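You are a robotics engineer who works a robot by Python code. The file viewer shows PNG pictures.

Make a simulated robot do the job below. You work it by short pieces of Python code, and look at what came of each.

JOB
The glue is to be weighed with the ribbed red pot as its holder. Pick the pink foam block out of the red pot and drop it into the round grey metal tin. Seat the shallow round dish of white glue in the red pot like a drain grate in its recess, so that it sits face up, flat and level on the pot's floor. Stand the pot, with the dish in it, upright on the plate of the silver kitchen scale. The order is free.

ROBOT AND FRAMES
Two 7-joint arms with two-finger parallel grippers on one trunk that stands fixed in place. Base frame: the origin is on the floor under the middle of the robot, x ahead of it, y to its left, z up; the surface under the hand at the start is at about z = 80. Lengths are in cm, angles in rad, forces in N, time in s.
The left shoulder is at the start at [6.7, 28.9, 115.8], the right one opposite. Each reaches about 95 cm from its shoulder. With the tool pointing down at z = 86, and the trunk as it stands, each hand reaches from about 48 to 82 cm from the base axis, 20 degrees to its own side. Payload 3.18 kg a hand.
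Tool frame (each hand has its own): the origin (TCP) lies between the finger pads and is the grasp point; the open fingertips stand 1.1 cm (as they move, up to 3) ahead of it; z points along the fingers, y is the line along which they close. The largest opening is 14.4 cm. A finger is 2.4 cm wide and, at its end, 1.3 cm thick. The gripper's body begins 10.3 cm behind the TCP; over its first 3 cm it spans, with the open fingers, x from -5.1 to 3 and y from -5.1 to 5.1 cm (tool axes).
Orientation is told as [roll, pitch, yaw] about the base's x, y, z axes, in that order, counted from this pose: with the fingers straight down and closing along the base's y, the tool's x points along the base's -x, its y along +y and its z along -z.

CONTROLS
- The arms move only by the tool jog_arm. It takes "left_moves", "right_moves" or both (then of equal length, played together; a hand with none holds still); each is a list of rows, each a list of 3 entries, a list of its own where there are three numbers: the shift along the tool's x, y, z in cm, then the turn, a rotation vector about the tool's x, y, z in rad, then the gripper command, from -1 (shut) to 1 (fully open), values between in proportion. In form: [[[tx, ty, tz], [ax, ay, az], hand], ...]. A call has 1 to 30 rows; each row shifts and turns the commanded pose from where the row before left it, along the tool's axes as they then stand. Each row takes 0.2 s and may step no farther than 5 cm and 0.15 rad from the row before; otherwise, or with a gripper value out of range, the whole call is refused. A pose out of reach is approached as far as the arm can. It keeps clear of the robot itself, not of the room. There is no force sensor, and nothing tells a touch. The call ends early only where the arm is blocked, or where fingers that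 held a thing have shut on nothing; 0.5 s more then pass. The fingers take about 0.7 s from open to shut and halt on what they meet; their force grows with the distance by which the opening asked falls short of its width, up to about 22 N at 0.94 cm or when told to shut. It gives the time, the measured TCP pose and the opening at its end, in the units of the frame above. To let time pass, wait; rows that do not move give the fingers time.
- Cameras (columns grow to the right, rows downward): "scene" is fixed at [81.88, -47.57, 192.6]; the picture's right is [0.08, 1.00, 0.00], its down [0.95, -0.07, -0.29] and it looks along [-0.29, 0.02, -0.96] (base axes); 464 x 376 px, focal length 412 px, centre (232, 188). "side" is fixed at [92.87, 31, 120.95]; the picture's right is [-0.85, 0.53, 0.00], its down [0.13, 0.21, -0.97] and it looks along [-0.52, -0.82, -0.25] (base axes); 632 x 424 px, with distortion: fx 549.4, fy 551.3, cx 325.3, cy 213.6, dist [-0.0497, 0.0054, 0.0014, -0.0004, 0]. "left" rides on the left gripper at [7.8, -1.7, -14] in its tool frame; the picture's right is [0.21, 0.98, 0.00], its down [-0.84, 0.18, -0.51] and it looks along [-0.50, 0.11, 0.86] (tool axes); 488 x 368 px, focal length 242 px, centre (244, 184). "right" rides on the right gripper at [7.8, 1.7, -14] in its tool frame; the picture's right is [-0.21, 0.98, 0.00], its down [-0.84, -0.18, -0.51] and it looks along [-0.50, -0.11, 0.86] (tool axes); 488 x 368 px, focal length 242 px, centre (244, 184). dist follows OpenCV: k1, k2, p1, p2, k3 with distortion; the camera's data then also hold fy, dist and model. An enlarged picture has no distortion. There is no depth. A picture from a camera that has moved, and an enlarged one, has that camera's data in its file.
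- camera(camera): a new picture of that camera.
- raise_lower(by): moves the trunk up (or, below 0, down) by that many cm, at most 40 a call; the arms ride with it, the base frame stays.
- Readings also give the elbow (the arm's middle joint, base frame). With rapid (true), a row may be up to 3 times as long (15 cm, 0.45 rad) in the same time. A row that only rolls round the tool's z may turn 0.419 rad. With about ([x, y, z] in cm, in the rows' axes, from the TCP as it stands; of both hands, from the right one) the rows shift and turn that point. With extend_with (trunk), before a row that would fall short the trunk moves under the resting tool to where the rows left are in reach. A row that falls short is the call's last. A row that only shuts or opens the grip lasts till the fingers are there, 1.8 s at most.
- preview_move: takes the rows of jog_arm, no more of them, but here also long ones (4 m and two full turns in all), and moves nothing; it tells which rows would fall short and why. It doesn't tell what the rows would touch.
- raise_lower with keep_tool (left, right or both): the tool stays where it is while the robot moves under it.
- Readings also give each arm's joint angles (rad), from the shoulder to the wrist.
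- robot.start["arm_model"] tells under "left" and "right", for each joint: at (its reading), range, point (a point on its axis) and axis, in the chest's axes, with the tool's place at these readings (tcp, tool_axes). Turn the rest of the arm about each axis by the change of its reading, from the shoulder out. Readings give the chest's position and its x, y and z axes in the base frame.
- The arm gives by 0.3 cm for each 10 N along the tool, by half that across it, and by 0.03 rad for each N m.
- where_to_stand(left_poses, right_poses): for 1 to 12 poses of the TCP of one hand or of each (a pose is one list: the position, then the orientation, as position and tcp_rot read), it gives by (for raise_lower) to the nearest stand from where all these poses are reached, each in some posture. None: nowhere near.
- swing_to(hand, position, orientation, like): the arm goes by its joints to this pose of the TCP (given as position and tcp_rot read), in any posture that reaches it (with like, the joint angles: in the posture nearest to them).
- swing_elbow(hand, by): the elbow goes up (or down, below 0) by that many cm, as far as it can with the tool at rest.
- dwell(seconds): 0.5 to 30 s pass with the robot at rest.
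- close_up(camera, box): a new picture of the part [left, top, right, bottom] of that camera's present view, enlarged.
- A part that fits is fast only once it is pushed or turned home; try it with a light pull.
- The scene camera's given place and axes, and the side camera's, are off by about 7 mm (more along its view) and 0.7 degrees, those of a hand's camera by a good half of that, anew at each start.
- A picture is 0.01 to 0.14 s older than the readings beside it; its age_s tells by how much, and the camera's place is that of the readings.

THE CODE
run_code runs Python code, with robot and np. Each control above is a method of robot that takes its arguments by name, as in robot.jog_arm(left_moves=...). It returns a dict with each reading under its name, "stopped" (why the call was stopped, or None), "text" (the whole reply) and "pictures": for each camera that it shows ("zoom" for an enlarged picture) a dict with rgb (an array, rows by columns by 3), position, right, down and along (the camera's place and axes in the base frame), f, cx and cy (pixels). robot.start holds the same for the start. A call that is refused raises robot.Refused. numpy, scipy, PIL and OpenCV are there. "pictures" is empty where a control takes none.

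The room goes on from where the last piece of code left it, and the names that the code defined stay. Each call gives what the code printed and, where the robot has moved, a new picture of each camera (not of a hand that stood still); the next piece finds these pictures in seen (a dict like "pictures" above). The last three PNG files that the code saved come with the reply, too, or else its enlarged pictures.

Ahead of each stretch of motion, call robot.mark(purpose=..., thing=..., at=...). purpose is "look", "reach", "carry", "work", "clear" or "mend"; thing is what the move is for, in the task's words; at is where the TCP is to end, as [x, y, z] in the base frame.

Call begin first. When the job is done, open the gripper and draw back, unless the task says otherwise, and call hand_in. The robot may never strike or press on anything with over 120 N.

Request:
begin()

```text
The code runs in /workdir/runs/start0.
time_s: 0.0
left_position: [41.77, -3.32, 111.0]
left_tcp_rot: [-0.002, 0.003, 0.002]
left_gripper_width: 14.39
left_joint angles: [2.089, 0.119, -1.471, 1.667, -1.813, 2.053, -2.236]
left_elbow: [39.65, 30.3, 131.68]
right_position: [37.11, -57.55, 109.34]
right_tcp_rot: [0.0, 0.0, 0.002]
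right_gripper_width: 14.36
right_joint angles: [1.824, -0.152, 1.199, 1.902, 0.356, 2.405, 0.398]
right_elbow: [42.45, -26.48, 123.34]
trunk travel left (down, up): [-24.0, 13.0]
chest position: [4.68, -0.07, 115.91]
chest axes: [[0.9966, 0.0002, -0.0829], [-0.0002, 1.0, 0.0], [0.0829, 0.0, 0.9966]]
at 0 s; pictures: scene, right, left, side
```

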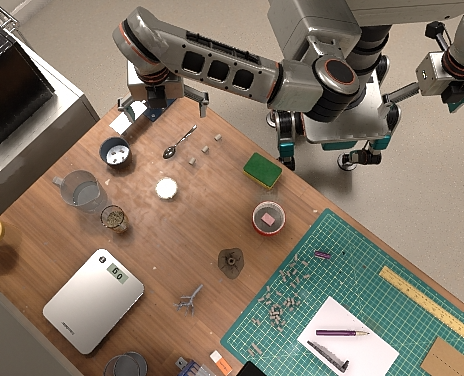

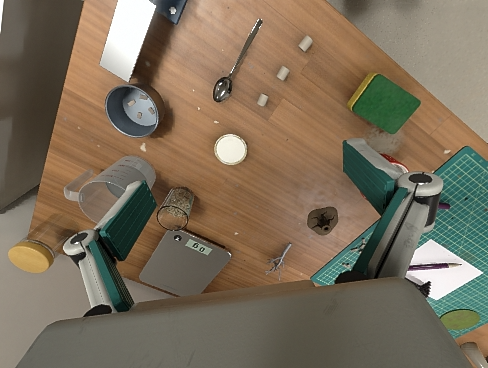

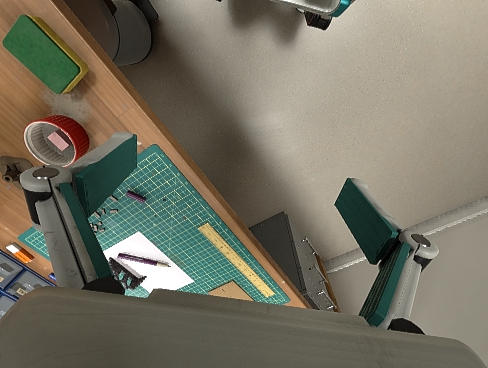

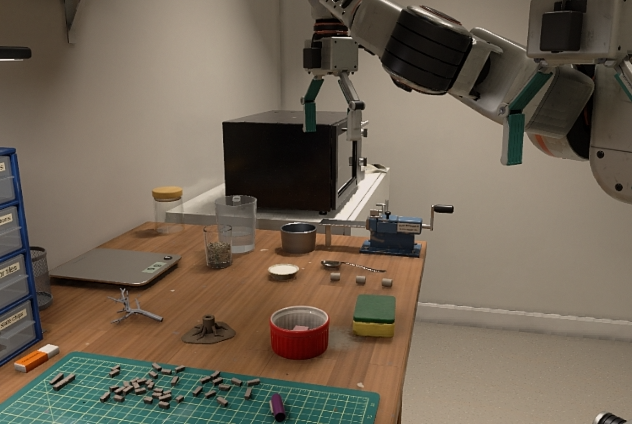

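```python
from PIL import Image
import pickle
S=robot.start
print(S.keys())
for k,v in S['pictures'].items():
    print(k,{a:(b if a!='rgb' else b.shape) for a,b in v.items()})
print(S['arm_model'])
Z={}
def cu(name,cam,box):
    r=robot.close_up(camera=cam,box=box)
    p=r['pictures']['zoom']; Z[name]=p
    Image.fromarray(p['rgb']).save(name+'.png')
    print(name,{a:(b if a!='rgb' else b.shape) for a,b in p.items()})
    return p
cu('sc_pot','scene',[238,188,298,248]);cu('sd_pot','side',[255,285,345,365]);cu('l_pot','left',[15,100,100,180]);
```

```text
dict_keys(['stopped', 'text', 'time_s', 'left_position', 'left_tcp_rot', 'left_gripper_width', 'left_joint angles', 'left_elbow', 'right_position', 'right_tcp_rot', 'right_gripper_width', 'right_joint angles', 'right_elbow', 'trunk travel left (down, up)', 'chest position', 'chest axes', 'pictures', 'arm_model'])
scene {'position': array([ 81.88, -47.57, 192.6 ]), 'right': array([0.0781, 0.9969, 0.    ]), 'down': array([ 0.9534, -0.0747, -0.2925]), 'along': array([-0.2916,  0.0228, -0.9563]), 'f': 412.3, 'cx': 232.0, 'cy': 188.0, 'age_s': 0.073, 'rgb': (376, 464, 3)}
right {'position': array([ 29.4 , -56.14, 123.14]), 'right': array([ 2.088e-01,  9.780e-01, -3.000e-04]), 'down': array([ 0.8427, -0.1798,  0.5074]), 'along': array([ 0.4962, -0.1062, -0.8617]), 'f': 241.5, 'cx': 244.0, 'cy': 184.0, 'age_s': 0.097, 'rgb': (368, 488, 3)}
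left {'position': array([ 33.92,  -4.94, 125.01]), 'right': array([-0.2115,  0.9774, -0.0027]), 'down': array([0.8426, 0.1838, 0.5062]), 'along': array([ 0.4953,  0.1047, -0.8625]), 'f': 241.5, 'cx': 244.0, 'cy': 184.0, 'age_s': 0.072, 'rgb': (368, 488, 3)}
side {'position': array([ 92.87,  31.  , 120.95]), 'right': array([-0.8455,  0.5339,  0.    ]), 'down': array([ 0.1334,  0.2113, -0.9683]), 'along': array([-0.517 , -0.8187, -0.2499]), 'f': 549.4, 'cx': 325.3, 'cy': 213.6, 'fy': 551.3, 'dist': array([-0.0497,  0.0054,  0.0014, -0.0004,  0.    ]), 'model': 'radial', 'age_s': 0.07, 'rgb': (424, 632, 3)}
{'left': {'at': [2.08916, 0.11868, -1.47149, 1.66749, -1.81287, 2.05268, -2.23612], 'range': [[-1.15192, 2.96706], [-0.40143, 2.56563], [-2.56563, 2.56563], [0.03491, 2.51327], [-2.86234, 2.86234], [-2.86234, 2.86234], [-3.00197, 3.00197]], 'point': [[2.0, 21.56, 0.0], [2.0, 28.86, 0.0], [11.42, 30.15, 5.37], [33.56, 30.08, 18.36], [35.94, 19.45, 20.97], [35.25, -3.28, 23.17], [35.7, -3.29, 17.69]], 'axis': [[0.0, -1.0, 0.0], [-0.4955, 0.0, 0.8686], [-0.8625, -0.1184, -0.492], [0.5032, -0.0984, -0.8585], [0.0302, 0.9949, -0.0963], [0.6367, 0.5369, 0.5534], [-0.0817, 0.0011, 0.9967]], 'slides': [False, False, False, False, False, False, False], 'tcp': [37.3, -3.31, -1.85], 'tool_axes': [[-0.9967, -0.0028, -0.0817], [-0.0027, 1.0, -0.0013], [0.0817, -0.0011, -0.9967]]}, 'right': {'at': [1.82439, -0.15272, 1.19974, 1.90189, 0.3557, 2.40541, 0.39828], 'range': [[-1.15192, 2.96706], [-0.40143, 2.56563], [-2.56563, 2.56563], [0.03491, 2.51327], [-2.86234, 2.86234], [-2.86234, 2.86234], [-3.00197, 3.00197]], 'point': [[2.0, -21.56, 0.0], [2.0, -28.86, 0.0], [12.45, -27.2, 2.71], [36.97, -26.2, 10.24], [36.97, -36.59, 14.43], [30.86, -57.62, 20.94], [31.32, -57.62, 15.46]], 'axis':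 [[0.0, -1.0, 0.0], [0.251, 0.0, -0.968], [0.9567, 0.1521, 0.248], [0.2873, -0.3584, -0.8883], [-0.2674, -0.9205, 0.2849], [0.3768, -0.7982, -0.4699], [0.0831, -0.0007, -0.9965]], 'slides': [False, False, False, False, False, False, False], 'tcp': [32.95, -57.64, -4.08], 'tool_axes': [[-0.9965, -0.0008, -0.0831], [-0.0007, 1.0, -0.0008], [0.0831, -0.0007, -0.9965]]}}
sc_pot {'position': array([ 81.88, -47.57, 192.6 ]), 'right': array([0.0781, 0.9969, 0.    ]), 'down': array([ 0.9534, -0.0747, -0.2925]), 'along': array([-0.2916,  0.0228, -0.9563]), 'f': 2583.9, 'cx': 6.4, 'cy': 0.0, 'age_s': 0.073, 'rgb': (376, 464, 3)}
sd_pot {'position': array([ 92.87,  31.  , 120.95]), 'right': array([-0.8455,  0.5339,  0.    ]), 'down': array([ 0.1334,  0.2113, -0.9683]), 'along': array([-0.517 , -0.8187, -0.2499]), 'f': 2887.4, 'cx': 449.2, 'cy': -374.2, 'age_s': 0.07, 'rgb': (421, 632, 3)}
l_pot {'position': array([ 33.92,  -4.94, 125.01]), 'right': array([-0.2115,  0.9774, -0.0027]), 'down': array([0.8426, 0.1838, 0.5062]), 'along': array([ 0.4953,  0.1047, -0.8625]), 'f': 1110.8, 'cx': 1101.9, 'cy': 386.4, 'age_s': 0.072, 'rgb': (368, 488, 3)}
at 0 s; pictures: sc_pot.png, sd_pot.png, l_pot.png
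```

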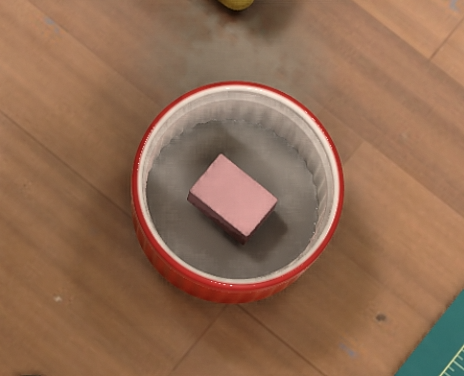

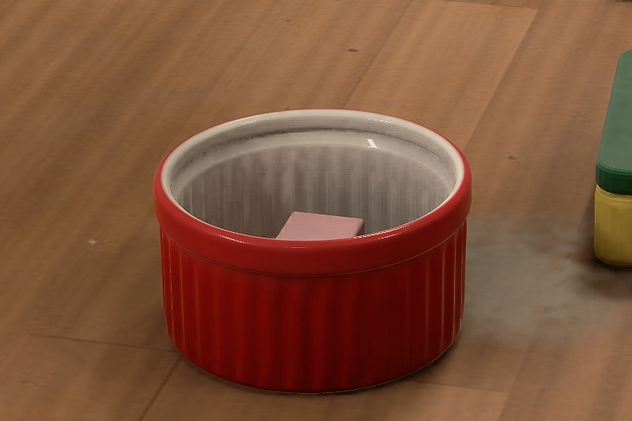

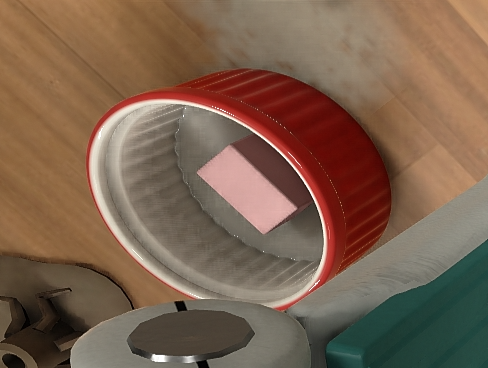

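```python
cu('sc_dish','scene',[136,158,196,218]);cu('sd_dish','side',[243,241,323,301]);cu('r_dish','right',[195,120,265,180]);
```

```text
sc_dish {'position': array([ 81.88, -47.57, 192.6 ]), 'right': array([0.0781, 0.9969, 0.    ]), 'down': array([ 0.9534, -0.0747, -0.2925]), 'along': array([-0.2916,  0.0228, -0.9563]), 'f': 2583.9, 'cx': 645.6, 'cy': 188.0, 'age_s': 0.073, 'rgb': (376, 464, 3)}
sd_dish {'position': array([ 92.87,  31.  , 120.95]), 'right': array([-0.8455,  0.5339,  0.    ]), 'down': array([ 0.1334,  0.2113, -0.9683]), 'along': array([-0.517 , -0.8187, -0.2499]), 'f': 3864.9, 'cx': 614.0, 'cy': -192.3, 'age_s': 0.07, 'rgb': (421, 632, 3)}
r_dish {'position': array([ 29.4 , -56.14, 123.14]), 'right': array([ 2.088e-01,  9.780e-01, -3.000e-04]), 'down': array([ 0.8427, -0.1798,  0.5074]), 'along': array([ 0.4962, -0.1062, -0.8617]), 'f': 1481.1, 'cx': 329.9, 'cy': 392.5, 'age_s': 0.097, 'rgb': (368, 488, 3)}
at 0 s; pictures: sc_dish.png, sd_dish.png, r_dish.png
```

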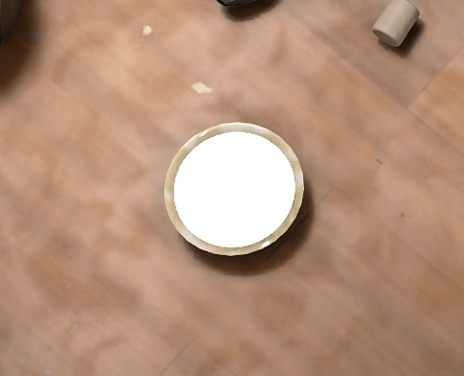

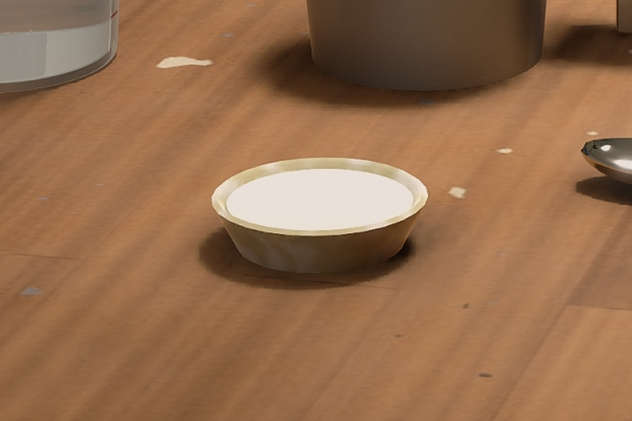

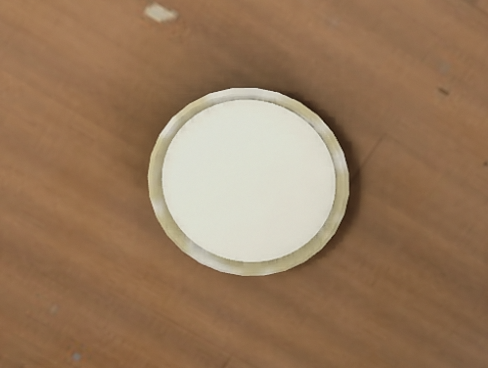

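```python
cu('sc_tin','scene',[86,122,146,182]);cu('sd_tin','side',[258,208,338,268]);cu('r_tin','right',[95,78,170,142]);
```

```text
sc_tin {'position': array([ 81.88, -47.57, 192.6 ]), 'right': array([0.0781, 0.9969, 0.    ]), 'down': array([ 0.9534, -0.0747, -0.2925]), 'along': array([-0.2916,  0.0228, -0.9563]), 'f': 2583.9, 'cx': 958.9, 'cy': 413.6, 'age_s': 0.073, 'rgb': (376, 464, 3)}
sd_tin {'position': array([ 92.87,  31.  , 120.95]), 'right': array([-0.8455,  0.5339,  0.    ]), 'down': array([ 0.1334,  0.2113, -0.9683]), 'along': array([-0.517 , -0.8187, -0.2499]), 'f': 3870.4, 'cx': 508.4, 'cy': 39.3, 'age_s': 0.07, 'rgb': (421, 632, 3)}
r_tin {'position': array([ 29.4 , -56.14, 123.14]), 'right': array([ 2.088e-01,  9.780e-01, -3.000e-04]), 'down': array([ 0.8427, -0.1798,  0.5074]), 'along': array([ 0.4962, -0.1062, -0.8617]), 'f': 1388.5, 'cx': 885.1, 'cy': 609.5, 'age_s': 0.097, 'rgb': (368, 488, 3)}
at 0 s; pictures: sc_tin.png, sd_tin.png, r_tin.png
```

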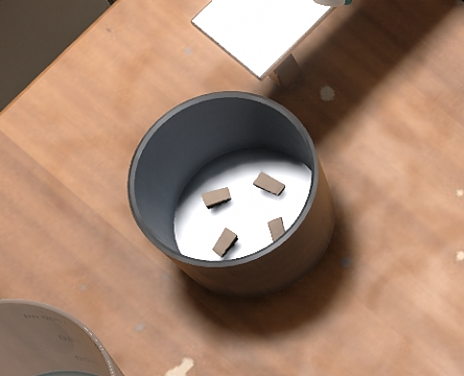

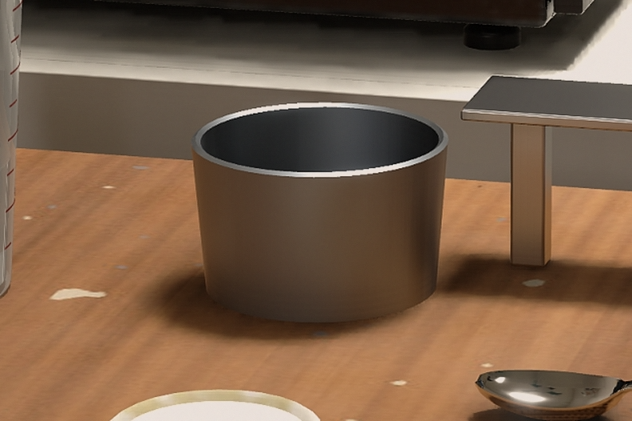

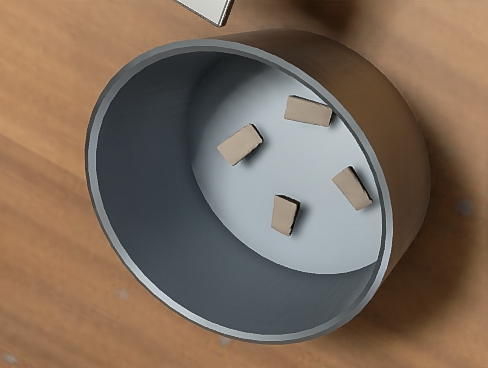

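```python
cu('sc_scale','scene',[30,240,160,376]);cu('sd_scale','side',[20,220,200,320]);cu('r_scale','right',[130,215,240,305]);
```

```text
sc_scale {'position': array([ 81.88, -47.57, 192.6 ]), 'right': array([0.0781, 0.9969, 0.    ]), 'down': array([ 0.9534, -0.0747, -0.2925]), 'along': array([-0.2916,  0.0228, -0.9563]), 'f': 1140.0, 'cx': 610.8, 'cy': -143.8, 'age_s': 0.073, 'rgb': (376, 464, 3)}
sd_scale {'position': array([ 92.87,  31.  , 120.95]), 'right': array([-0.8455,  0.5339,  0.    ]), 'down': array([ 0.1334,  0.2113, -0.9683]), 'along': array([-0.517 , -0.8187, -0.2499]), 'f': 1880.9, 'cx': 1061.8, 'cy': 15.9, 'age_s': 0.07, 'rgb': (421, 632, 3)}
r_scale {'position': array([ 29.4 , -56.14, 123.14]), 'right': array([ 2.088e-01,  9.780e-01, -3.000e-04]), 'down': array([ 0.8427, -0.1798,  0.5074]), 'along': array([ 0.4962, -0.1062, -0.8617]), 'f': 987.4, 'cx': 485.2, 'cy': -126.8, 'age_s': 0.097, 'rgb': (368, 488, 3)}
at 0 s; pictures: sc_scale.png, sd_scale.png, r_scale.png
```

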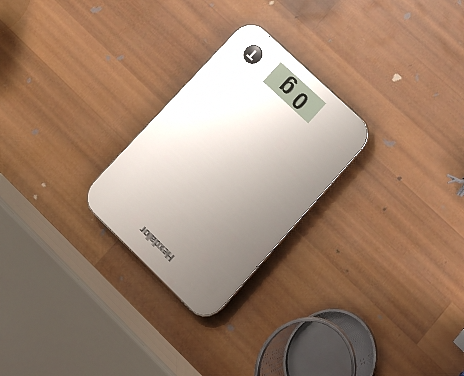

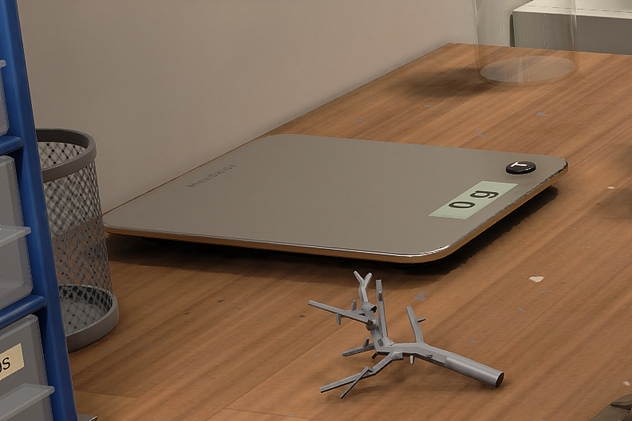

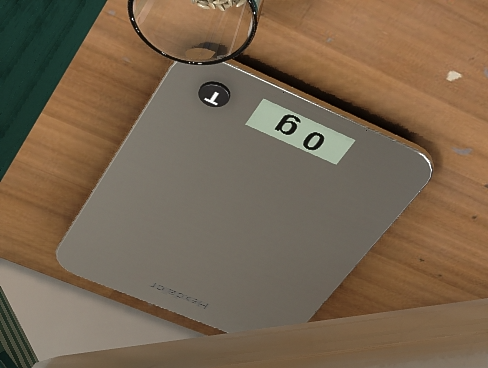

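```python
from scipy.optimize import least_squares
from scipy.spatial.transform import Rotation as Rot
import cv2
def ray(p,u,v):
    d=p['along']+p['right']*(u-p['cx'])/p['f']+p['down']*(v-p['cy'])/p.get('fy',p['f'])
    return np.array(p['position']),d/np.linalg.norm(d)
def onz(p,u,v,z):
    o,d=ray(p,u,v); return o+d*(z-o[2])/d[2]
def proj(p,X):
    X=np.atleast_2d(X)-p['position']; zz=X@p['along']
    return np.c_[p['cx']+p['f']*(X@p['right'])/zz,p['cy']+p.get('fy',p['f'])*(X@p['down'])/zz]
def tri(obs):
    A=np.zeros((3,3));b=np.zeros(3)
    for n,u,v in obs:
        o,d=ray(Z[n],u,v);M=np.eye(3)-np.outer(d,d);A+=M;b+=M@o
    X=np.linalg.solve(A,b)
    return X.round(2),[round(float(np.linalg.norm(np.cross(X-ray(Z[n],u,v)[0],ray(Z[n],u,v)[1]))),2) for n,u,v in obs]
np.set_printoptions(precision=2,suppress=True,linewidth=150)
PTS={
'dish':[('sc_dish',234,188.5),('sd_dish',320,196.5),('r_dish',248.5,182)],
'spot1':[('sc_dish',202,87),('sd_dish',457,192),('r_dish',159,12)],
'spot2':[('sc_dish',147,30),('sd_dish',505,151)],
'spot3':[('sc_scale',397,77),('sd_scale',536,279),('r_scale',454,76)],
'spot4':[('sc_tin',327,93),('sd_tin',533,283)],
'spot5':[('sc_pot',58,298),('sd_pot',92,241)],
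'spot6':[('sc_dish',380,161),('sd_dish',485,375),('r_dish',486,163)],
'T':[('sc_scale',252.5,54),('sd_scale',520,165.5),('r_scale',213.5,95.5)],
'lcd1':[('sc_scale',281,63),('sd_scale',518,183.5),('r_scale',263,99)],
'lcd2':[('sc_scale',326,100),('sd_scale',465,218.5),('r_scale',356,140)],
'lcd3':[('sc_scale',308,123),('sd_scale',428.5,215.5),('r_scale',337,165)],
'lcd4':[('sc_scale',263,84),('sd_scale',483,181.5),('r_scale',245,124)],
'b1':[('sc_pot',221,153.5),('sd_pot',363,219),('l_pot',229.5,145)],
'b2':[('sc_pot',189,192),('sd_pot',294,211.5),('l_pot',196,172)],
'b3':[('sc_pot',246,237),('l_pot',262.5,234)],
'b4':[('sc_pot',277,200),('l_pot',298,208)],
}
for k,o in PTS.items(): print(k,tri(o))
```

```text
dish (array([ 45.44, -62.42,  82.13]), [1.57, 1.4, 0.37])
spot1 (array([ 40.16, -63.86,  80.84]), [1.51, 1.45, 0.37])
spot2 (array([ 36.82, -66.74,  80.51]), [1.5, 1.5])
spot3 (array([ 66.98, -66.53,  80.67]), [1.66, 1.34, 0.66])
spot4 (array([ 28.08, -72.81,  80.51]), [1.54, 1.54])
spot5 (array([ 60.28, -43.29,  80.59]), [1.28, 1.28])
spot6 (array([ 45.22, -55.25,  80.35]), [1.62, 2.36, 1.7])
T (array([ 63.92, -79.66,  82.73]), [1.83, 1.5, 0.92])
lcd1 (array([ 64.88, -77.06,  82.55]), [1.86, 1.54, 0.84])
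lcd2 (array([ 68.94, -72.84,  82.57]), [1.63, 1.29, 0.83])
lcd3 (array([ 70.74, -74.52,  82.53]), [1.81, 1.47, 0.86])
lcd4 (array([ 66.61, -78.76,  82.45]), [1.96, 1.65, 0.88])
b1 (array([ 54.92, -35.7 ,  82.84]), [1.26, 1.15, 0.23])
b2 (array([ 56.42, -37.25,  82.79]), [1.34, 1.22, 0.25])
b3 (array([ 59.39, -35.54,  81.5 ]), [0.33, 0.33])
b4 (array([ 57.86, -33.98,  81.43]), [0.29, 0.29])
at 0 s; pictures: none, as the robot has not moved
```

```python
cu('sd_rg','side',[285,60,385,150]);cu('sc_rg','scene',[105,70,220,135]);cu('sd_lg','side',[480,60,632,180]);
```

```text
sd_rg {'position': array([ 92.87,  31.  , 120.95]), 'right': array([-0.85,  0.53,  0.  ]), 'down': array([ 0.13,  0.21, -0.97]), 'along': array([-0.52, -0.82, -0.25]), 'f': 2557.3, 'cx': 270.3, 'cy': 716.6, 'age_s': 0.07, 'rgb': (421, 632, 3)}
sc_rg {'position': array([ 81.88, -47.57, 192.6 ]), 'right': array([0.08, 1.  , 0.  ]), 'down': array([ 0.95, -0.07, -0.29]), 'along': array([-0.29,  0.02, -0.96]), 'f': 1663.7, 'cx': 512.4, 'cy': 533.0, 'age_s': 0.073, 'rgb': (376, 464, 3)}
sd_lg {'position': array([ 92.87,  31.  , 120.95]), 'right': array([-0.85,  0.53,  0.  ]), 'down': array([ 0.13,  0.21, -0.97]), 'along': array([-0.52, -0.82, -0.25]), 'f': 1883.2, 'cx': -487.2, 'cy': 536.7, 'age_s': 0.07, 'rgb': (421, 632, 3)}
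at 0 s; pictures: sd_rg.png, sc_rg.png, sd_lg.png
```

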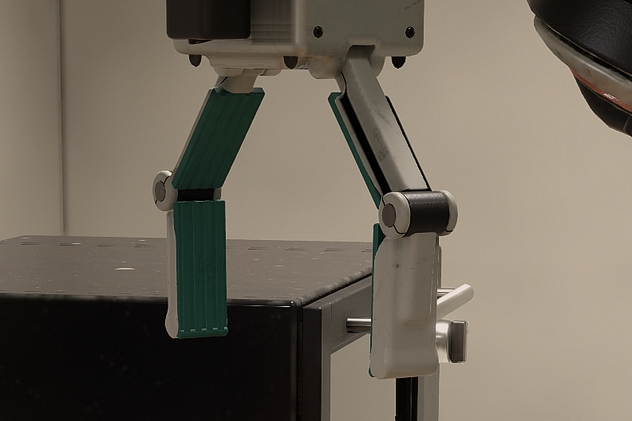

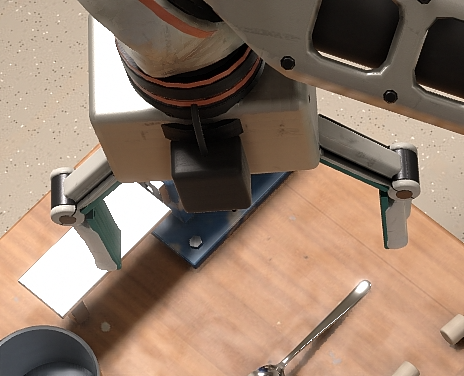

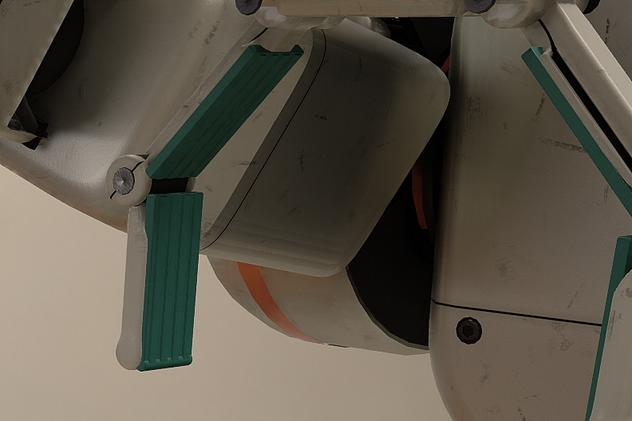

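```python
cu('sc_mat','scene',[280,190,400,290]);cu('l_mat','left',[105,130,235,245]);cu('sd_mat','side',[240,350,420,424]);
```

```text
sc_mat {'position': array([ 81.88, -47.57, 192.6 ]), 'right': array([0.08, 1.  , 0.  ]), 'down': array([ 0.95, -0.07, -0.29]), 'along': array([-0.29,  0.02, -0.96]), 'f': 1550.4, 'cx': -174.1, 'cy': -7.5, 'age_s': 0.073, 'rgb': (376, 464, 3)}
l_mat {'position': array([ 33.92,  -4.94, 125.01]), 'right': array([-0.21,  0.98, -0.  ]), 'down': array([0.84, 0.18, 0.51]), 'along': array([ 0.5 ,  0.1 , -0.86]), 'f': 772.7, 'cx': 480.8, 'cy': 172.8, 'age_s': 0.072, 'rgb': (368, 488, 3)}
sd_mat {'position': array([ 92.87,  31.  , 120.95]), 'right': array([-0.85,  0.53,  0.  ]), 'down': array([ 0.13,  0.21, -0.97]), 'along': array([-0.52, -0.82, -0.25]), 'f': 1915.3, 'cx': 299.2, 'cy': -359.5, 'age_s': 0.07, 'rgb': (421, 632, 3)}
at 0 s; pictures: sc_mat.png, l_mat.png, sd_mat.png
```

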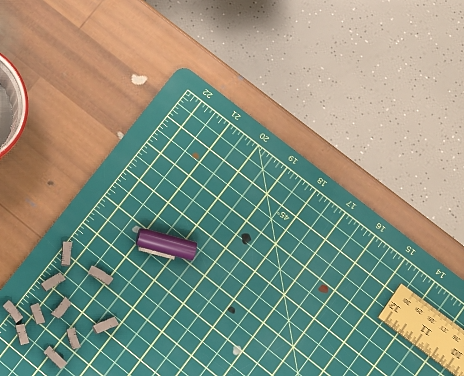

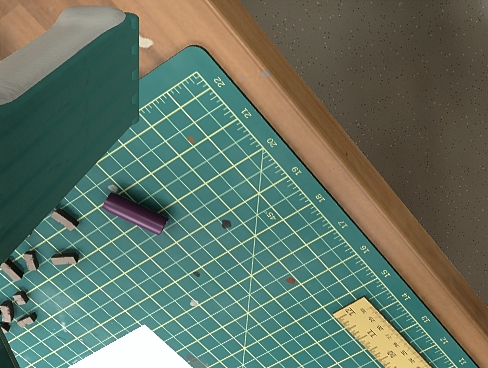

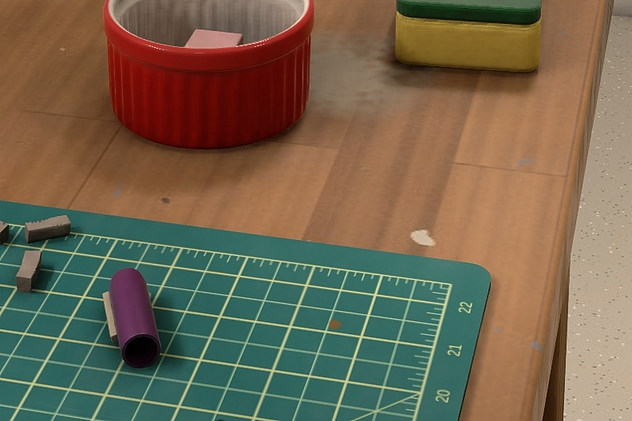

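```python
cu('r_mat','right',[400,120,488,220]);cu('r_f1','right',[60,160,180,290]);cu('r_f2','right',[330,120,450,250]);
```

```text
r_mat {'position': array([ 29.4 , -56.14, 123.14]), 'right': array([ 0.21,  0.98, -0.  ]), 'down': array([ 0.84, -0.18,  0.51]), 'along': array([ 0.5 , -0.11, -0.86]), 'f': 888.7, 'cx': -409.9, 'cy': 235.5, 'age_s': 0.097, 'rgb': (368, 488, 3)}
r_f1 {'position': array([ 29.4 , -56.14, 123.14]), 'right': array([ 0.21,  0.98, -0.  ]), 'down': array([ 0.84, -0.18,  0.51]), 'along': array([ 0.5 , -0.11, -0.86]), 'f': 683.6, 'cx': 595.0, 'cy': 67.9, 'age_s': 0.097, 'rgb': (368, 488, 3)}
r_f2 {'position': array([ 29.4 , -56.14, 123.14]), 'right': array([ 0.21,  0.98, -0.  ]), 'down': array([ 0.84, -0.18,  0.51]), 'along': array([ 0.5 , -0.11, -0.86]), 'f': 683.6, 'cx': -169.3, 'cy': 181.2, 'age_s': 0.097, 'rgb': (368, 488, 3)}
at 0 s; pictures: r_mat.png, r_f1.png, r_f2.png
```

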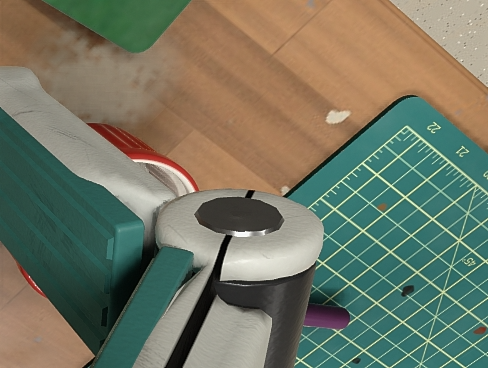

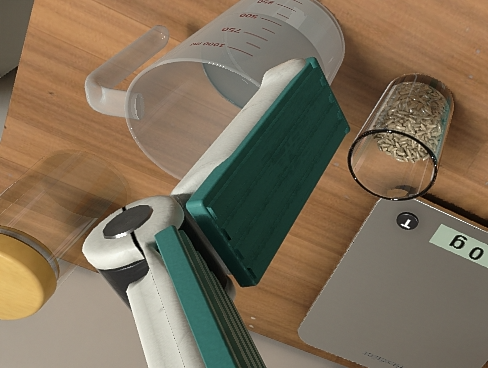

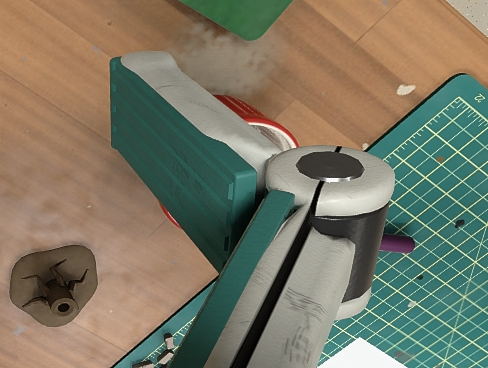

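```python
R0=np.diag([-1.,1,-1])
def Rtool(rpy): return Rot.from_euler('xyz',rpy).as_matrix()@R0
PTS.pop('spot6',None)
PTS.update({
'spot7':[('sc_mat',139,79.5),('sd_mat',423,237.5),('r_mat',338,117)],
'matc':[('sc_mat',188.5,90.5),('sd_mat',451,284),('r_mat',408,126),('l_mat',197,72)],
'mato':[('sc_mat',196.5,156.5),('sd_mat',335,324.5),('r_mat',382.5,207.5),('l_mat',191.5,139.5)],
'matk':[('sc_mat',246,239),('r_mat',408,291),('l_mat',226.5,224)],
'matr':[('sc_mat',324,288.5),('r_mat',480,330),('l_mat',291.5,280.5)],
'matk2':[('sc_mat',232,310),('r_mat',357,361),('l_mat',196.5,273.5)],
})
Rr=Rtool(S['right_tcp_rot']);Rl=Rtool(S['left_tcp_rot']);pr=np.array(S['right_position']);pl=np.array(S['left_position'])
KN=[('r',(1,-1),'r_f1',315,57),('r',(-1,-1),'r_f1',350,128),('r',(1,1),'r_f2',110,58),('r',(-1,1),'r_f2',112,146),
('r',(-1,-1),'sd_rg',178,338),('r',(1,-1),'sd_rg',228,336),('r',(-1,1),'sd_rg',370,376),('r',(-1,-1),'sc_rg',121,269),('r',(-1,1),'sc_rg',385,249),
('l',(-1,-1),'sd_lg',140,371),('l',(1,-1),'sd_lg',192,364),('l',(1,-1),'l_mat',138,14),('l',(-1,-1),'l_mat',138,121)]
cams=['sc','sd','r','l']
def corr(p,c):
    q=dict(p);Rm=Rot.from_rotvec(c[3:]).as_matrix()
    q['position']=np.array(p['position'])+c[:3]
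    for k in('right','down','along'):q[k]=Rm@np.array(p[k])
    return q
names=list(PTS)
def perp(p,u,v,X):
    e=proj(p,X)[0]-[u,v]; return e*((X-p['position'])@p['along'])/p['f']
def res(x,show=False):
    C={c:x[6*i:6*i+6] for i,c in enumerate(cams)};zt=x[24];hw=x[25];P=x[26:].reshape(-1,3);r=[]
    for c in cams:
        s=1 if c in('sc','sd') else .55
        r+=list(C[c][:3]/(.7*s))+list(C[c][3:]/(np.radians(.7)*s))
    r+=[(zt-80)/1.,(hw-1.15)/.1]
    for k,X in zip(names,P):
        es=[perp(corr(Z[n],C[n.split('_')[0]]),u,v,X) for n,u,v in PTS[k]]
        for e in es:r+=list(e/.06)
        if k.startswith('spot'): r.append((X[2]-zt)/.03)
        if k.startswith('mat'): r.append((X[2]-zt-.25)/.08)
        if show:print(k,X,np.linalg.norm(es,axis=1))
    for h,(sx,sy),n,u,v in KN:
        X=(pr if h=='r' else pl)+(Rr if h=='r' else Rl)@[sx*hw,sy*7.19,1.1]
        e=perp(corr(Z[n],C[n.split('_')[0]]),u,v,X);r+=list(e/.1)
        if show:print(h,sx,sy,n,e)
    return np.array(r)
x0=np.r_[np.zeros(24),80,1.15,np.concatenate([tri(PTS[k])[0] for k in names])]
so=least_squares(res,x0,loss='soft_l1');res(so.x,True)
CC={c:so.x[6*i:6*i+6] for i,c in enumerate(cams)}
for c in cams:print(c,CC[c][:3],np.degrees(CC[c][3:]))
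print(so.x[24:26])
```

```text
dish [ 45.29 -62.08  81.49] [0.03 0.02 0.03]
spot1 [ 39.95 -63.55  80.14] [0.04 0.02 0.03]
spot2 [ 36.94 -65.91  80.14] [0.01 0.01]
spot3 [ 66.83 -66.18  80.15] [0.06 0.03 0.02]
spot4 [ 28.32 -71.88  80.14] [0.01 0.02]
spot5 [ 60.11 -42.8   80.14] [0.02 0.02]
T [ 63.71 -79.36  82.2 ] [0.01 0.03 0.04]
lcd1 [ 64.67 -76.74  82.02] [0.09 0.04 0.02]
lcd2 [ 68.82 -72.5   82.04] [0.24 0.08 0.04]
lcd3 [ 70.54 -74.18  82.03] [0.05 0.03 0.04]
lcd4 [ 66.35 -78.44  81.96] [0.23 0.09 0.01]
b1 [ 54.92 -35.34  82.65] [0.02 0.02 0.01]
b2 [ 56.41 -36.87  82.61] [0.05 0.04 0.  ]
b3 [ 58.62 -34.68  82.63] [0. 0.]
b4 [ 57.14 -33.15  82.57] [0.02 0.02]
spot7 [ 55.07 -21.5   80.13] [0.01 0.05 0.02]
matc [ 56.25 -18.07  80.39] [0.01 0.02 0.02 0.01]
mato [ 61.15 -18.27  80.38] [0.02 0.02 0.02 0.01]
matk [ 67.36 -15.67  80.41] [0.02 0.02 0.01]
matr [ 71.3 -10.8  80.4] [0.03 0.02 0.04]
matk2 [ 72.19 -17.52  80.44] [0.01 0.03 0.04]
r 1 -1 r_f1 [ 0.01 -0.03]
r -1 -1 r_f1 [0.04 0.04]
r 1 1 r_f2 [ 0.01 -0.02]
r -1 1 r_f2 [-0.   -0.01]
r -1 -1 sd_rg [0.06 0.  ]
r 1 -1 sd_rg [ 0.   -0.06]
r -1 1 sd_rg [-0.09 -0.08]
r -1 -1 sc_rg [ 0.02 -0.01]
r -1 1 sc_rg [-0.05 -0.03]
l -1 -1 sd_lg [0.05 0.06]
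l 1 -1 sd_lg [-0.05  0.07]
l 1 -1 l_mat [-0.01  0.03]
l -1 -1 l_mat [ 0.01 -0.01]
sc [-0.83  0.21 -1.89] [ 0.29  0.44 -0.47]
sd [ 0.25 -0.21 -0.4 ] [ 0.3  -0.14  0.42]
r [-0.49  0.64  0.73] [-0.49  0.23 -0.41]
l [ 0.14  0.12 -0.02] [0.01 0.15 0.25]
[80.14  1.21]
at 0 s; pictures: none, as the robot has not moved
```

```python
Zraw=dict(Z)
ZC={n:corr(p,CC[n.split('_')[0]]) for n,p in Z.items()}
def circ(obs,x0,fixz=None):
    def f(x):
        z=x[2] if fixz is None else fixz
        r=[]
        th=np.linspace(0,2*np.pi,1441)
        for n,pts in obs.items():
            p=ZC[n];c=proj(p,np.c_[x[0]+x[3]*np.cos(th),x[1]+x[3]*np.sin(th),np.full_like(th,z)]).astype(np.float32)
            sc=np.linalg.norm(np.array(x0[:3])-p['position'])/p['f']
            r+=[cv2.pointPolygonTest(c.reshape(-1,1,2),(float(u),float(v)),True)*sc for u,v in pts]
        return r
    s=least_squares(f,x0,diff_step=1e-4);return s.x,np.abs(s.fun).max()
print('pot rim',circ({'sc_pot':[(132,184),(344,184),(238,82),(238,287)],'sd_pot':[(153.5,186),(472,182),(313,108)],'l_pot':[(86,160),(160,88)]},[57,-35,85,4.5]))
print('pot in',circ({'sc_pot':[(143,184),(333,184),(238,92),(238,278)],'sd_pot':[(168,180),(458,178),(313,115),(313,238)]},[57,-35,85,4]))
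print('pot floor',circ({'sc_pot':[(147,195),(318,200),(230,120),(170,140),(295,143)],'l_pot':[(176,140),(195,200),(240,243),(290,258)]},[57,-35,80.5,3.7]))
print('pot foot',circ({'sd_pot':[(175,348),(230,383),(313,393),(400,378),(455,342)]},[57,-35,80.14,4],80.14))
print('dish',circ({'sc_dish':[(164,189),(304,188),(234,122),(234,255)],'sd_dish':[(211,198),(428.5,195),(320,157.5),(320,236)],'r_dish':[(148,181),(349,183),(248,88),(249,276)]},[45,-62,81.5,3]))
print('dish foot',circ({'sd_dish':[(243,257),(280,269),(320,273),(370,266),(402,249)]},[45,-62,80.14,2.4],80.14))
print('tin',circ({'sc_tin':[(127.5,182),(319,175),(225,91),(222,267)],'sd_tin':[(192,142),(448,139),(320,102),(320,178)],'r_tin':[(85,150),(393,225),(190,39),(288,344)]},[35,-75,85,4]))
Z.update(ZC)
for k in ['b1','b2','b3','b4']:print(tri(PTS[k]))
print('block bottom',onz(Z['sc_pot'],243,245,80.6))
print('scale corners',[onz(Z['sc_scale'],u,v,82.0) for u,v in[(247,17),(376,130),(209,324),(81,200)]])
for n,p in S['pictures'].items():
    k={'scene':'sc','side':'sd','right':'r','left':'l'}[n];Z[k+'_0']=corr(p,CC[k])
print('glass',tri([('sc_0',113,218),('sd_0',218,229),('r_0',172,219)]))
print('jug',tri([('sc_0',79,188),('sd_0',236,200)]))
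print('pencup',onz(Z['sc_scale'],305,364,90))
print('plate',tri([('sc_tin',261,78),('sd_tin',461,112)]))
Image.fromarray(S['pictures']['scene']['rgb']).resize((1392,1128),Image.LANCZOS).save('a.png')
Image.fromarray(S['pictures']['side']['rgb']).resize((1264,848),Image.LANCZOS).save('b.png')
```

```text
pot rim (array([ 56.69, -35.  ,  84.55,   4.49]), np.float64(0.08623747499977989))
pot in (array([ 56.75, -34.99,  84.67,   4.03]), np.float64(0.0734187029208675))
pot floor (array([ 56.71, -34.9 ,  81.19,   3.73]), np.float64(0.10474703736434757))
pot foot (array([ 56.72, -35.05,  79.33,   4.25]), np.float64(0.022617892598689498))
dish (array([ 45.32, -62.07,  81.55,   3.09]), np.float64(0.03891696478483548))
dish foot (array([ 45.27, -62.14, 191.03,   2.46]), np.float64(0.0257034660818049))
tin (array([ 34.4 , -75.35,  85.17,   4.18]), np.float64(0.07461403685199336))
(array([ 54.92, -35.34,  82.65]), [0.02, 0.01, 0.01])
(array([ 56.41, -36.88,  82.6 ]), [0.05, 0.05, 0.0])
(array([ 58.62, -34.69,  82.62]), [0.0, 0.0])
(array([ 57.14, -33.16,  82.57]), [0.02, 0.02])
block bottom [ 58.55 -34.62  80.6 ]
scale corners [array([ 60.11, -79.97,  82.  ]), array([ 71.71, -67.95,  82.  ]), array([ 87.19, -83.06,  82.  ]), array([ 75.63, -94.87,  82.  ])]
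glass (array([ 54.02, -75.17,  87.93]), [0.26, 0.22, 0.17])
jug (array([ 46.64, -82.49,  91.75]), [0.16, 0.16])
pencup [ 90.44 -72.63  90.  ]
plate (array([ 30.1, -73.5,  85.9]), [0.02, 0.02])
at 0 s; pictures: a.png, b.png
```

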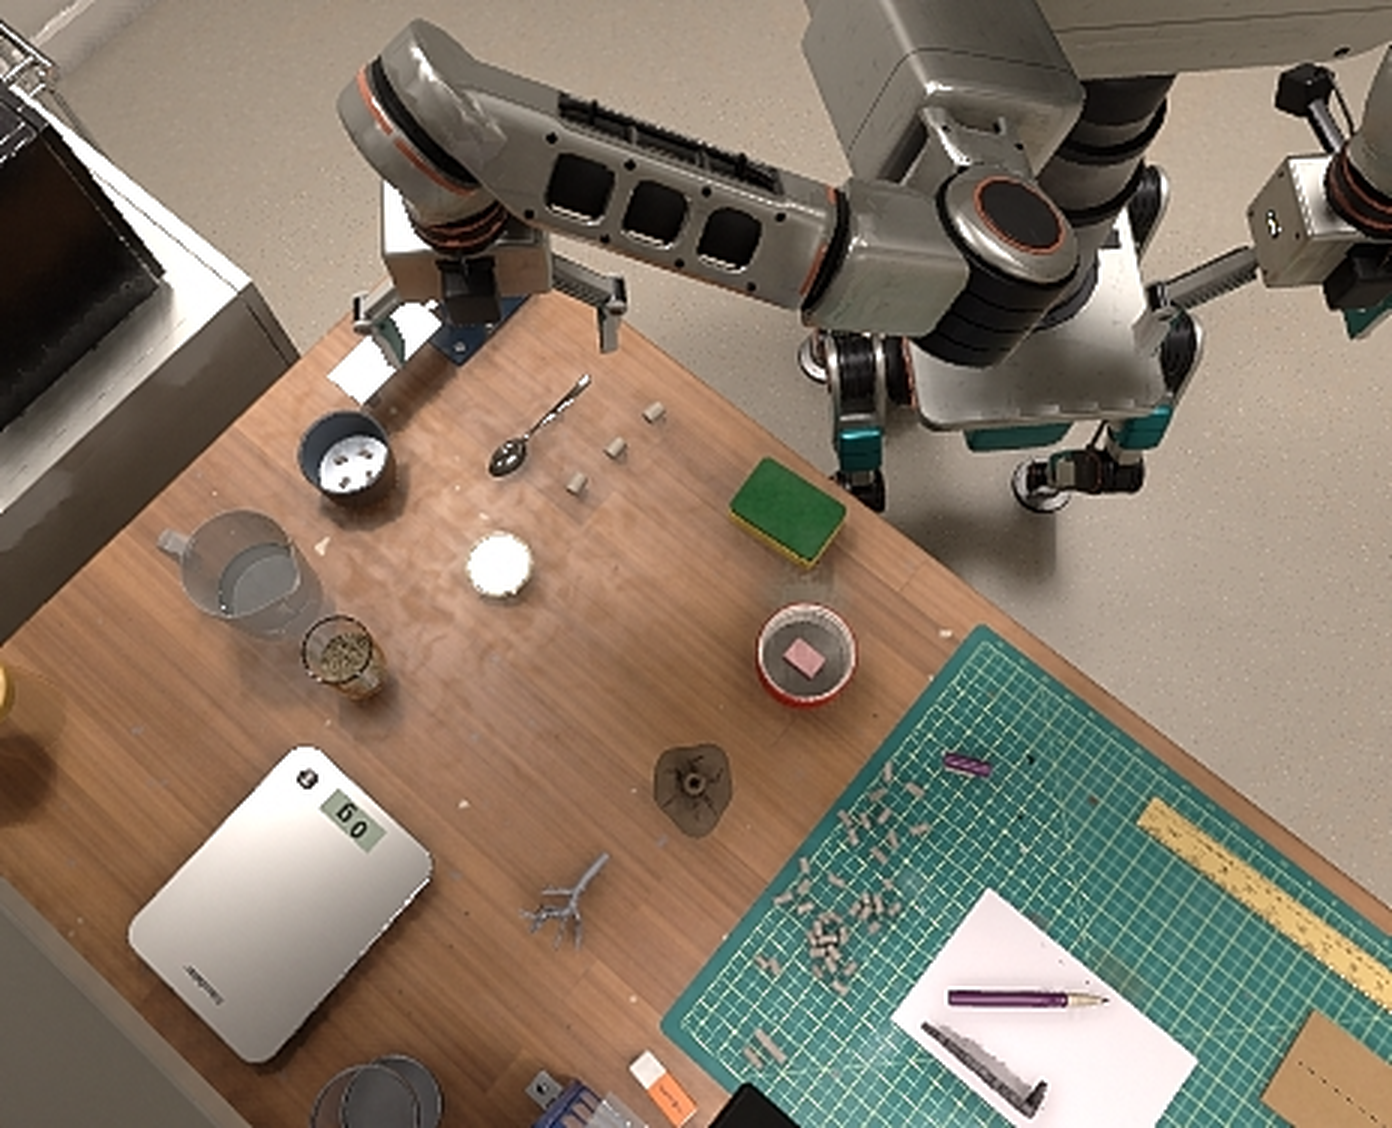

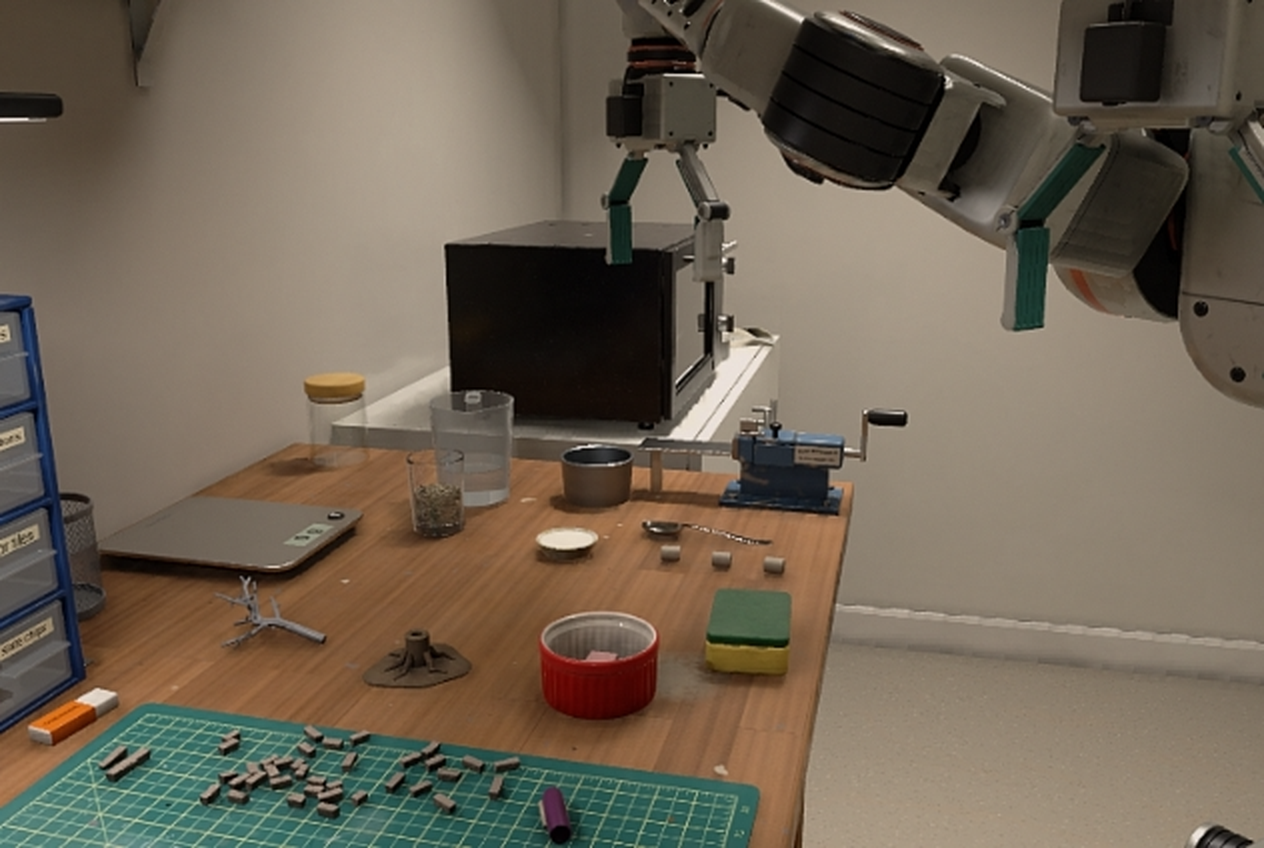

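```python
def crop(n,box,s,out,gam=1):
    im=Image.fromarray((255*(Z[n]['rgb']/255.)**gam).astype(np.uint8)).crop(box);im.resize((im.width*s,im.height*s),Image.BICUBIC).save(out)
crop('sc_pot',(120,70,360,310),4,'a.png');crop('l_pot',(80,60,400,320),4,'b.png');crop('sd_lg',(100,150,220,390),4,'c.png',.6)
```

```text
at 0 s; pictures: a.png, b.png, c.png
```

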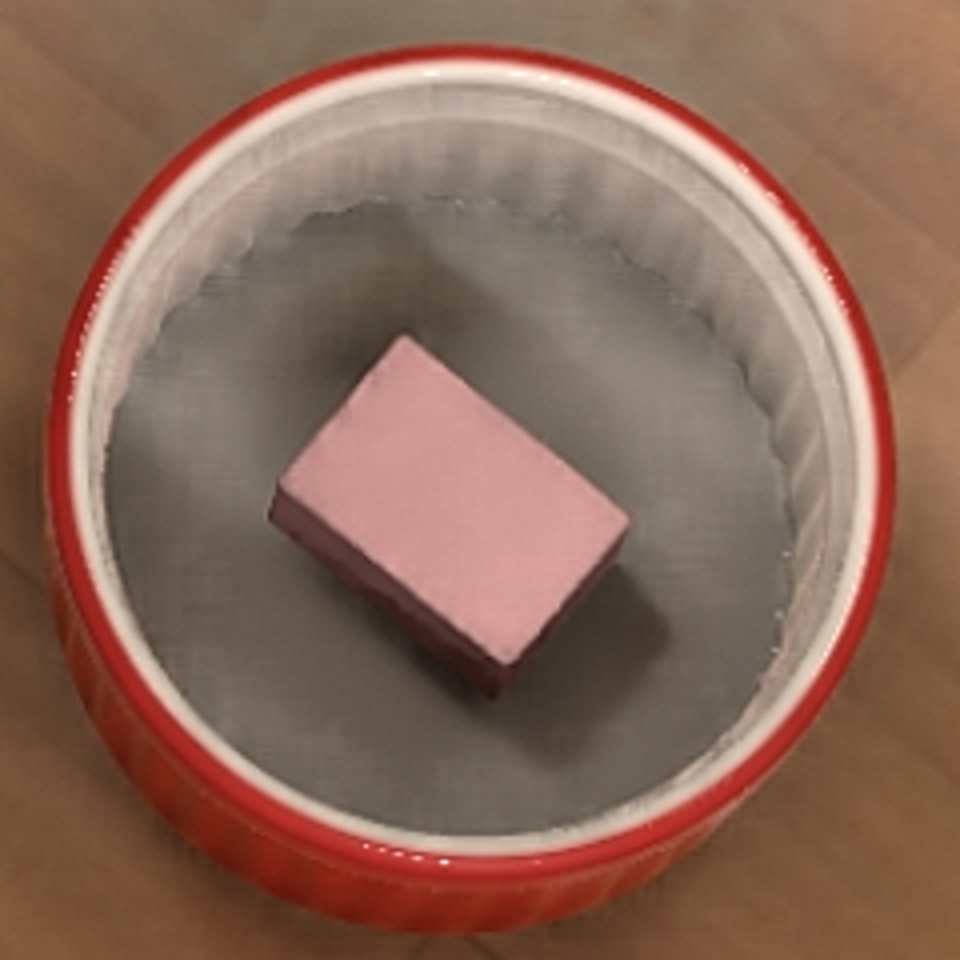

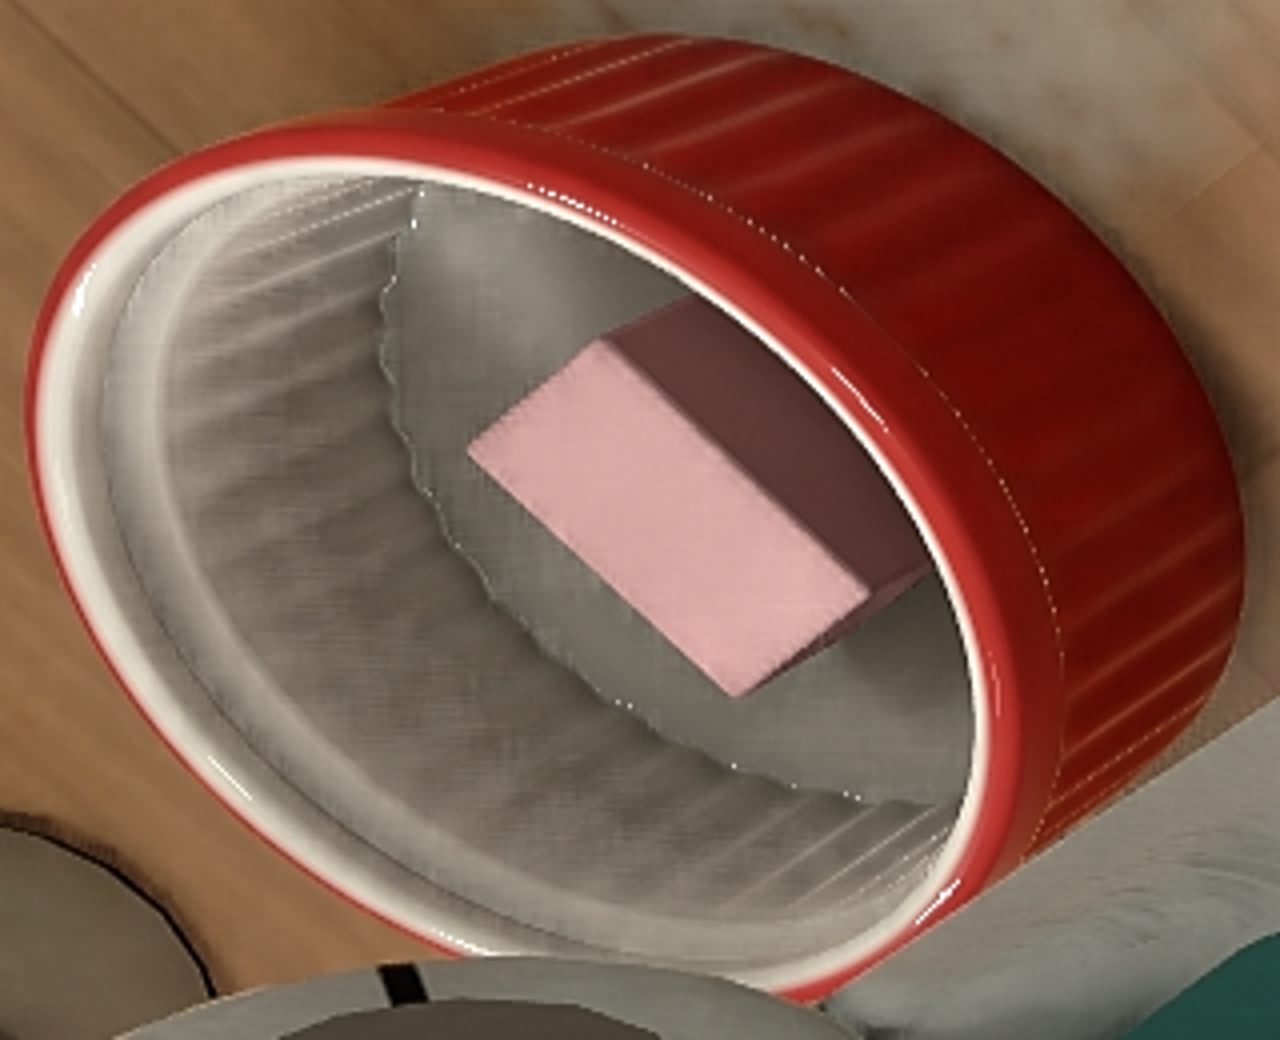

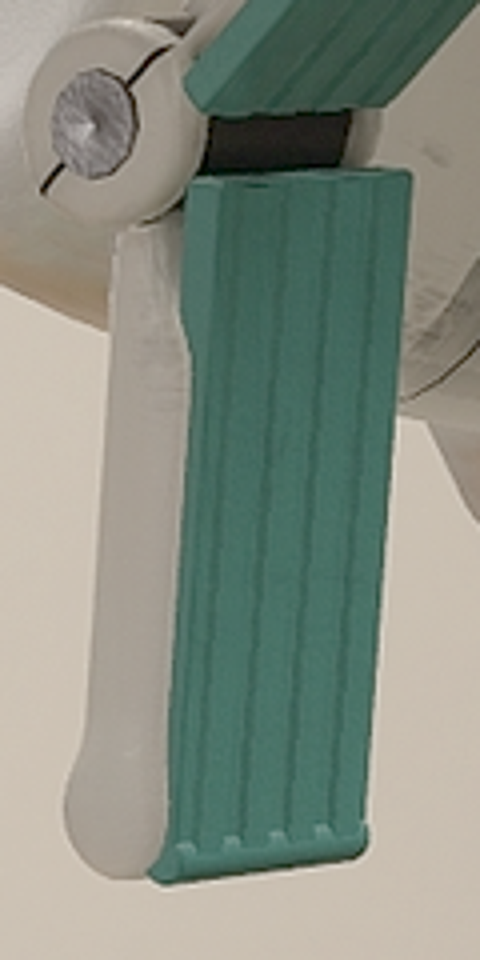

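```python
from scipy.spatial.transform import Slerp
from scipy.interpolate import BSpline
def G(w): return float(np.clip(w/7.2-1,-1,1))
def RT(yaw,tilt=0): return Rtool([0,-np.radians(tilt),np.radians(yaw)])
last=S
def cur(): return np.array(last['right_position']),Rtool(last['right_tcp_rot'])
def torows(poses,start=None):
    p,R=start or cur();rows=[]
    for q,Q,g in poses:
        q=np.array(q,float)
        rows.append([(R.T@(q-p)).tolist(),Rot.from_matrix(R.T@Q).as_rotvec().tolist(),float(g)]);p,R=q,Q
    return rows
print(RT(0,45)[:,2])
seq=[([56.77,-35.02,91],RT(44.5),0),([56.77,-35.02,84.4],RT(44.5),0),([56.77,-35.02,92],RT(44.5),0),([34.4,-75.35,92],RT(0),0),([34.4,-75.35,87],RT(0),0),([34.4,-75.35,92],RT(0),0),([45.3,-62.1,90],RT(0),0),([45.3,-62.1,84],RT(0),0),([56.7,-35,90],RT(0),0),([56.7,-35,87.6],RT(0),0),([55,-35,90],RT(-15,50),0),([55.7,-35,85],RT(-15,50),0),([55.7,-35,94],RT(-15,50),0),([73,-81,94],RT(-38,50),0),([73,-81,86.8],RT(-38,50),0)]
print(robot.preview_move(right_moves=torows(seq))['text'])
for t in (0,20,30,40,45,50,60):
    print(t,robot.where_to_stand(right_poses=[[73,-81,86.8,0,-np.radians(t),np.radians(-38)],[73,-81,92,0,-np.radians(t),np.radians(-38)]])['text'])
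```

```text
[ 0.71  0.   -0.71]
right hand would fall short: row 1, 2, 3, 4, 9, 10, 11, 12, 13, 14 (row 1: the arm would meet the robot's body; short by 28.4 cm and 0.628 rad; another posture of the arm reaches the last pose; with extend_with the robot looks for a place from which the rows are in reach)
0 by: None
20 by: None
30 by: -20.0
40 by: -20.0
45 by: -20.0
50 by: -20.0
60 by: -20.0
at 0 s; pictures: scene, side
```

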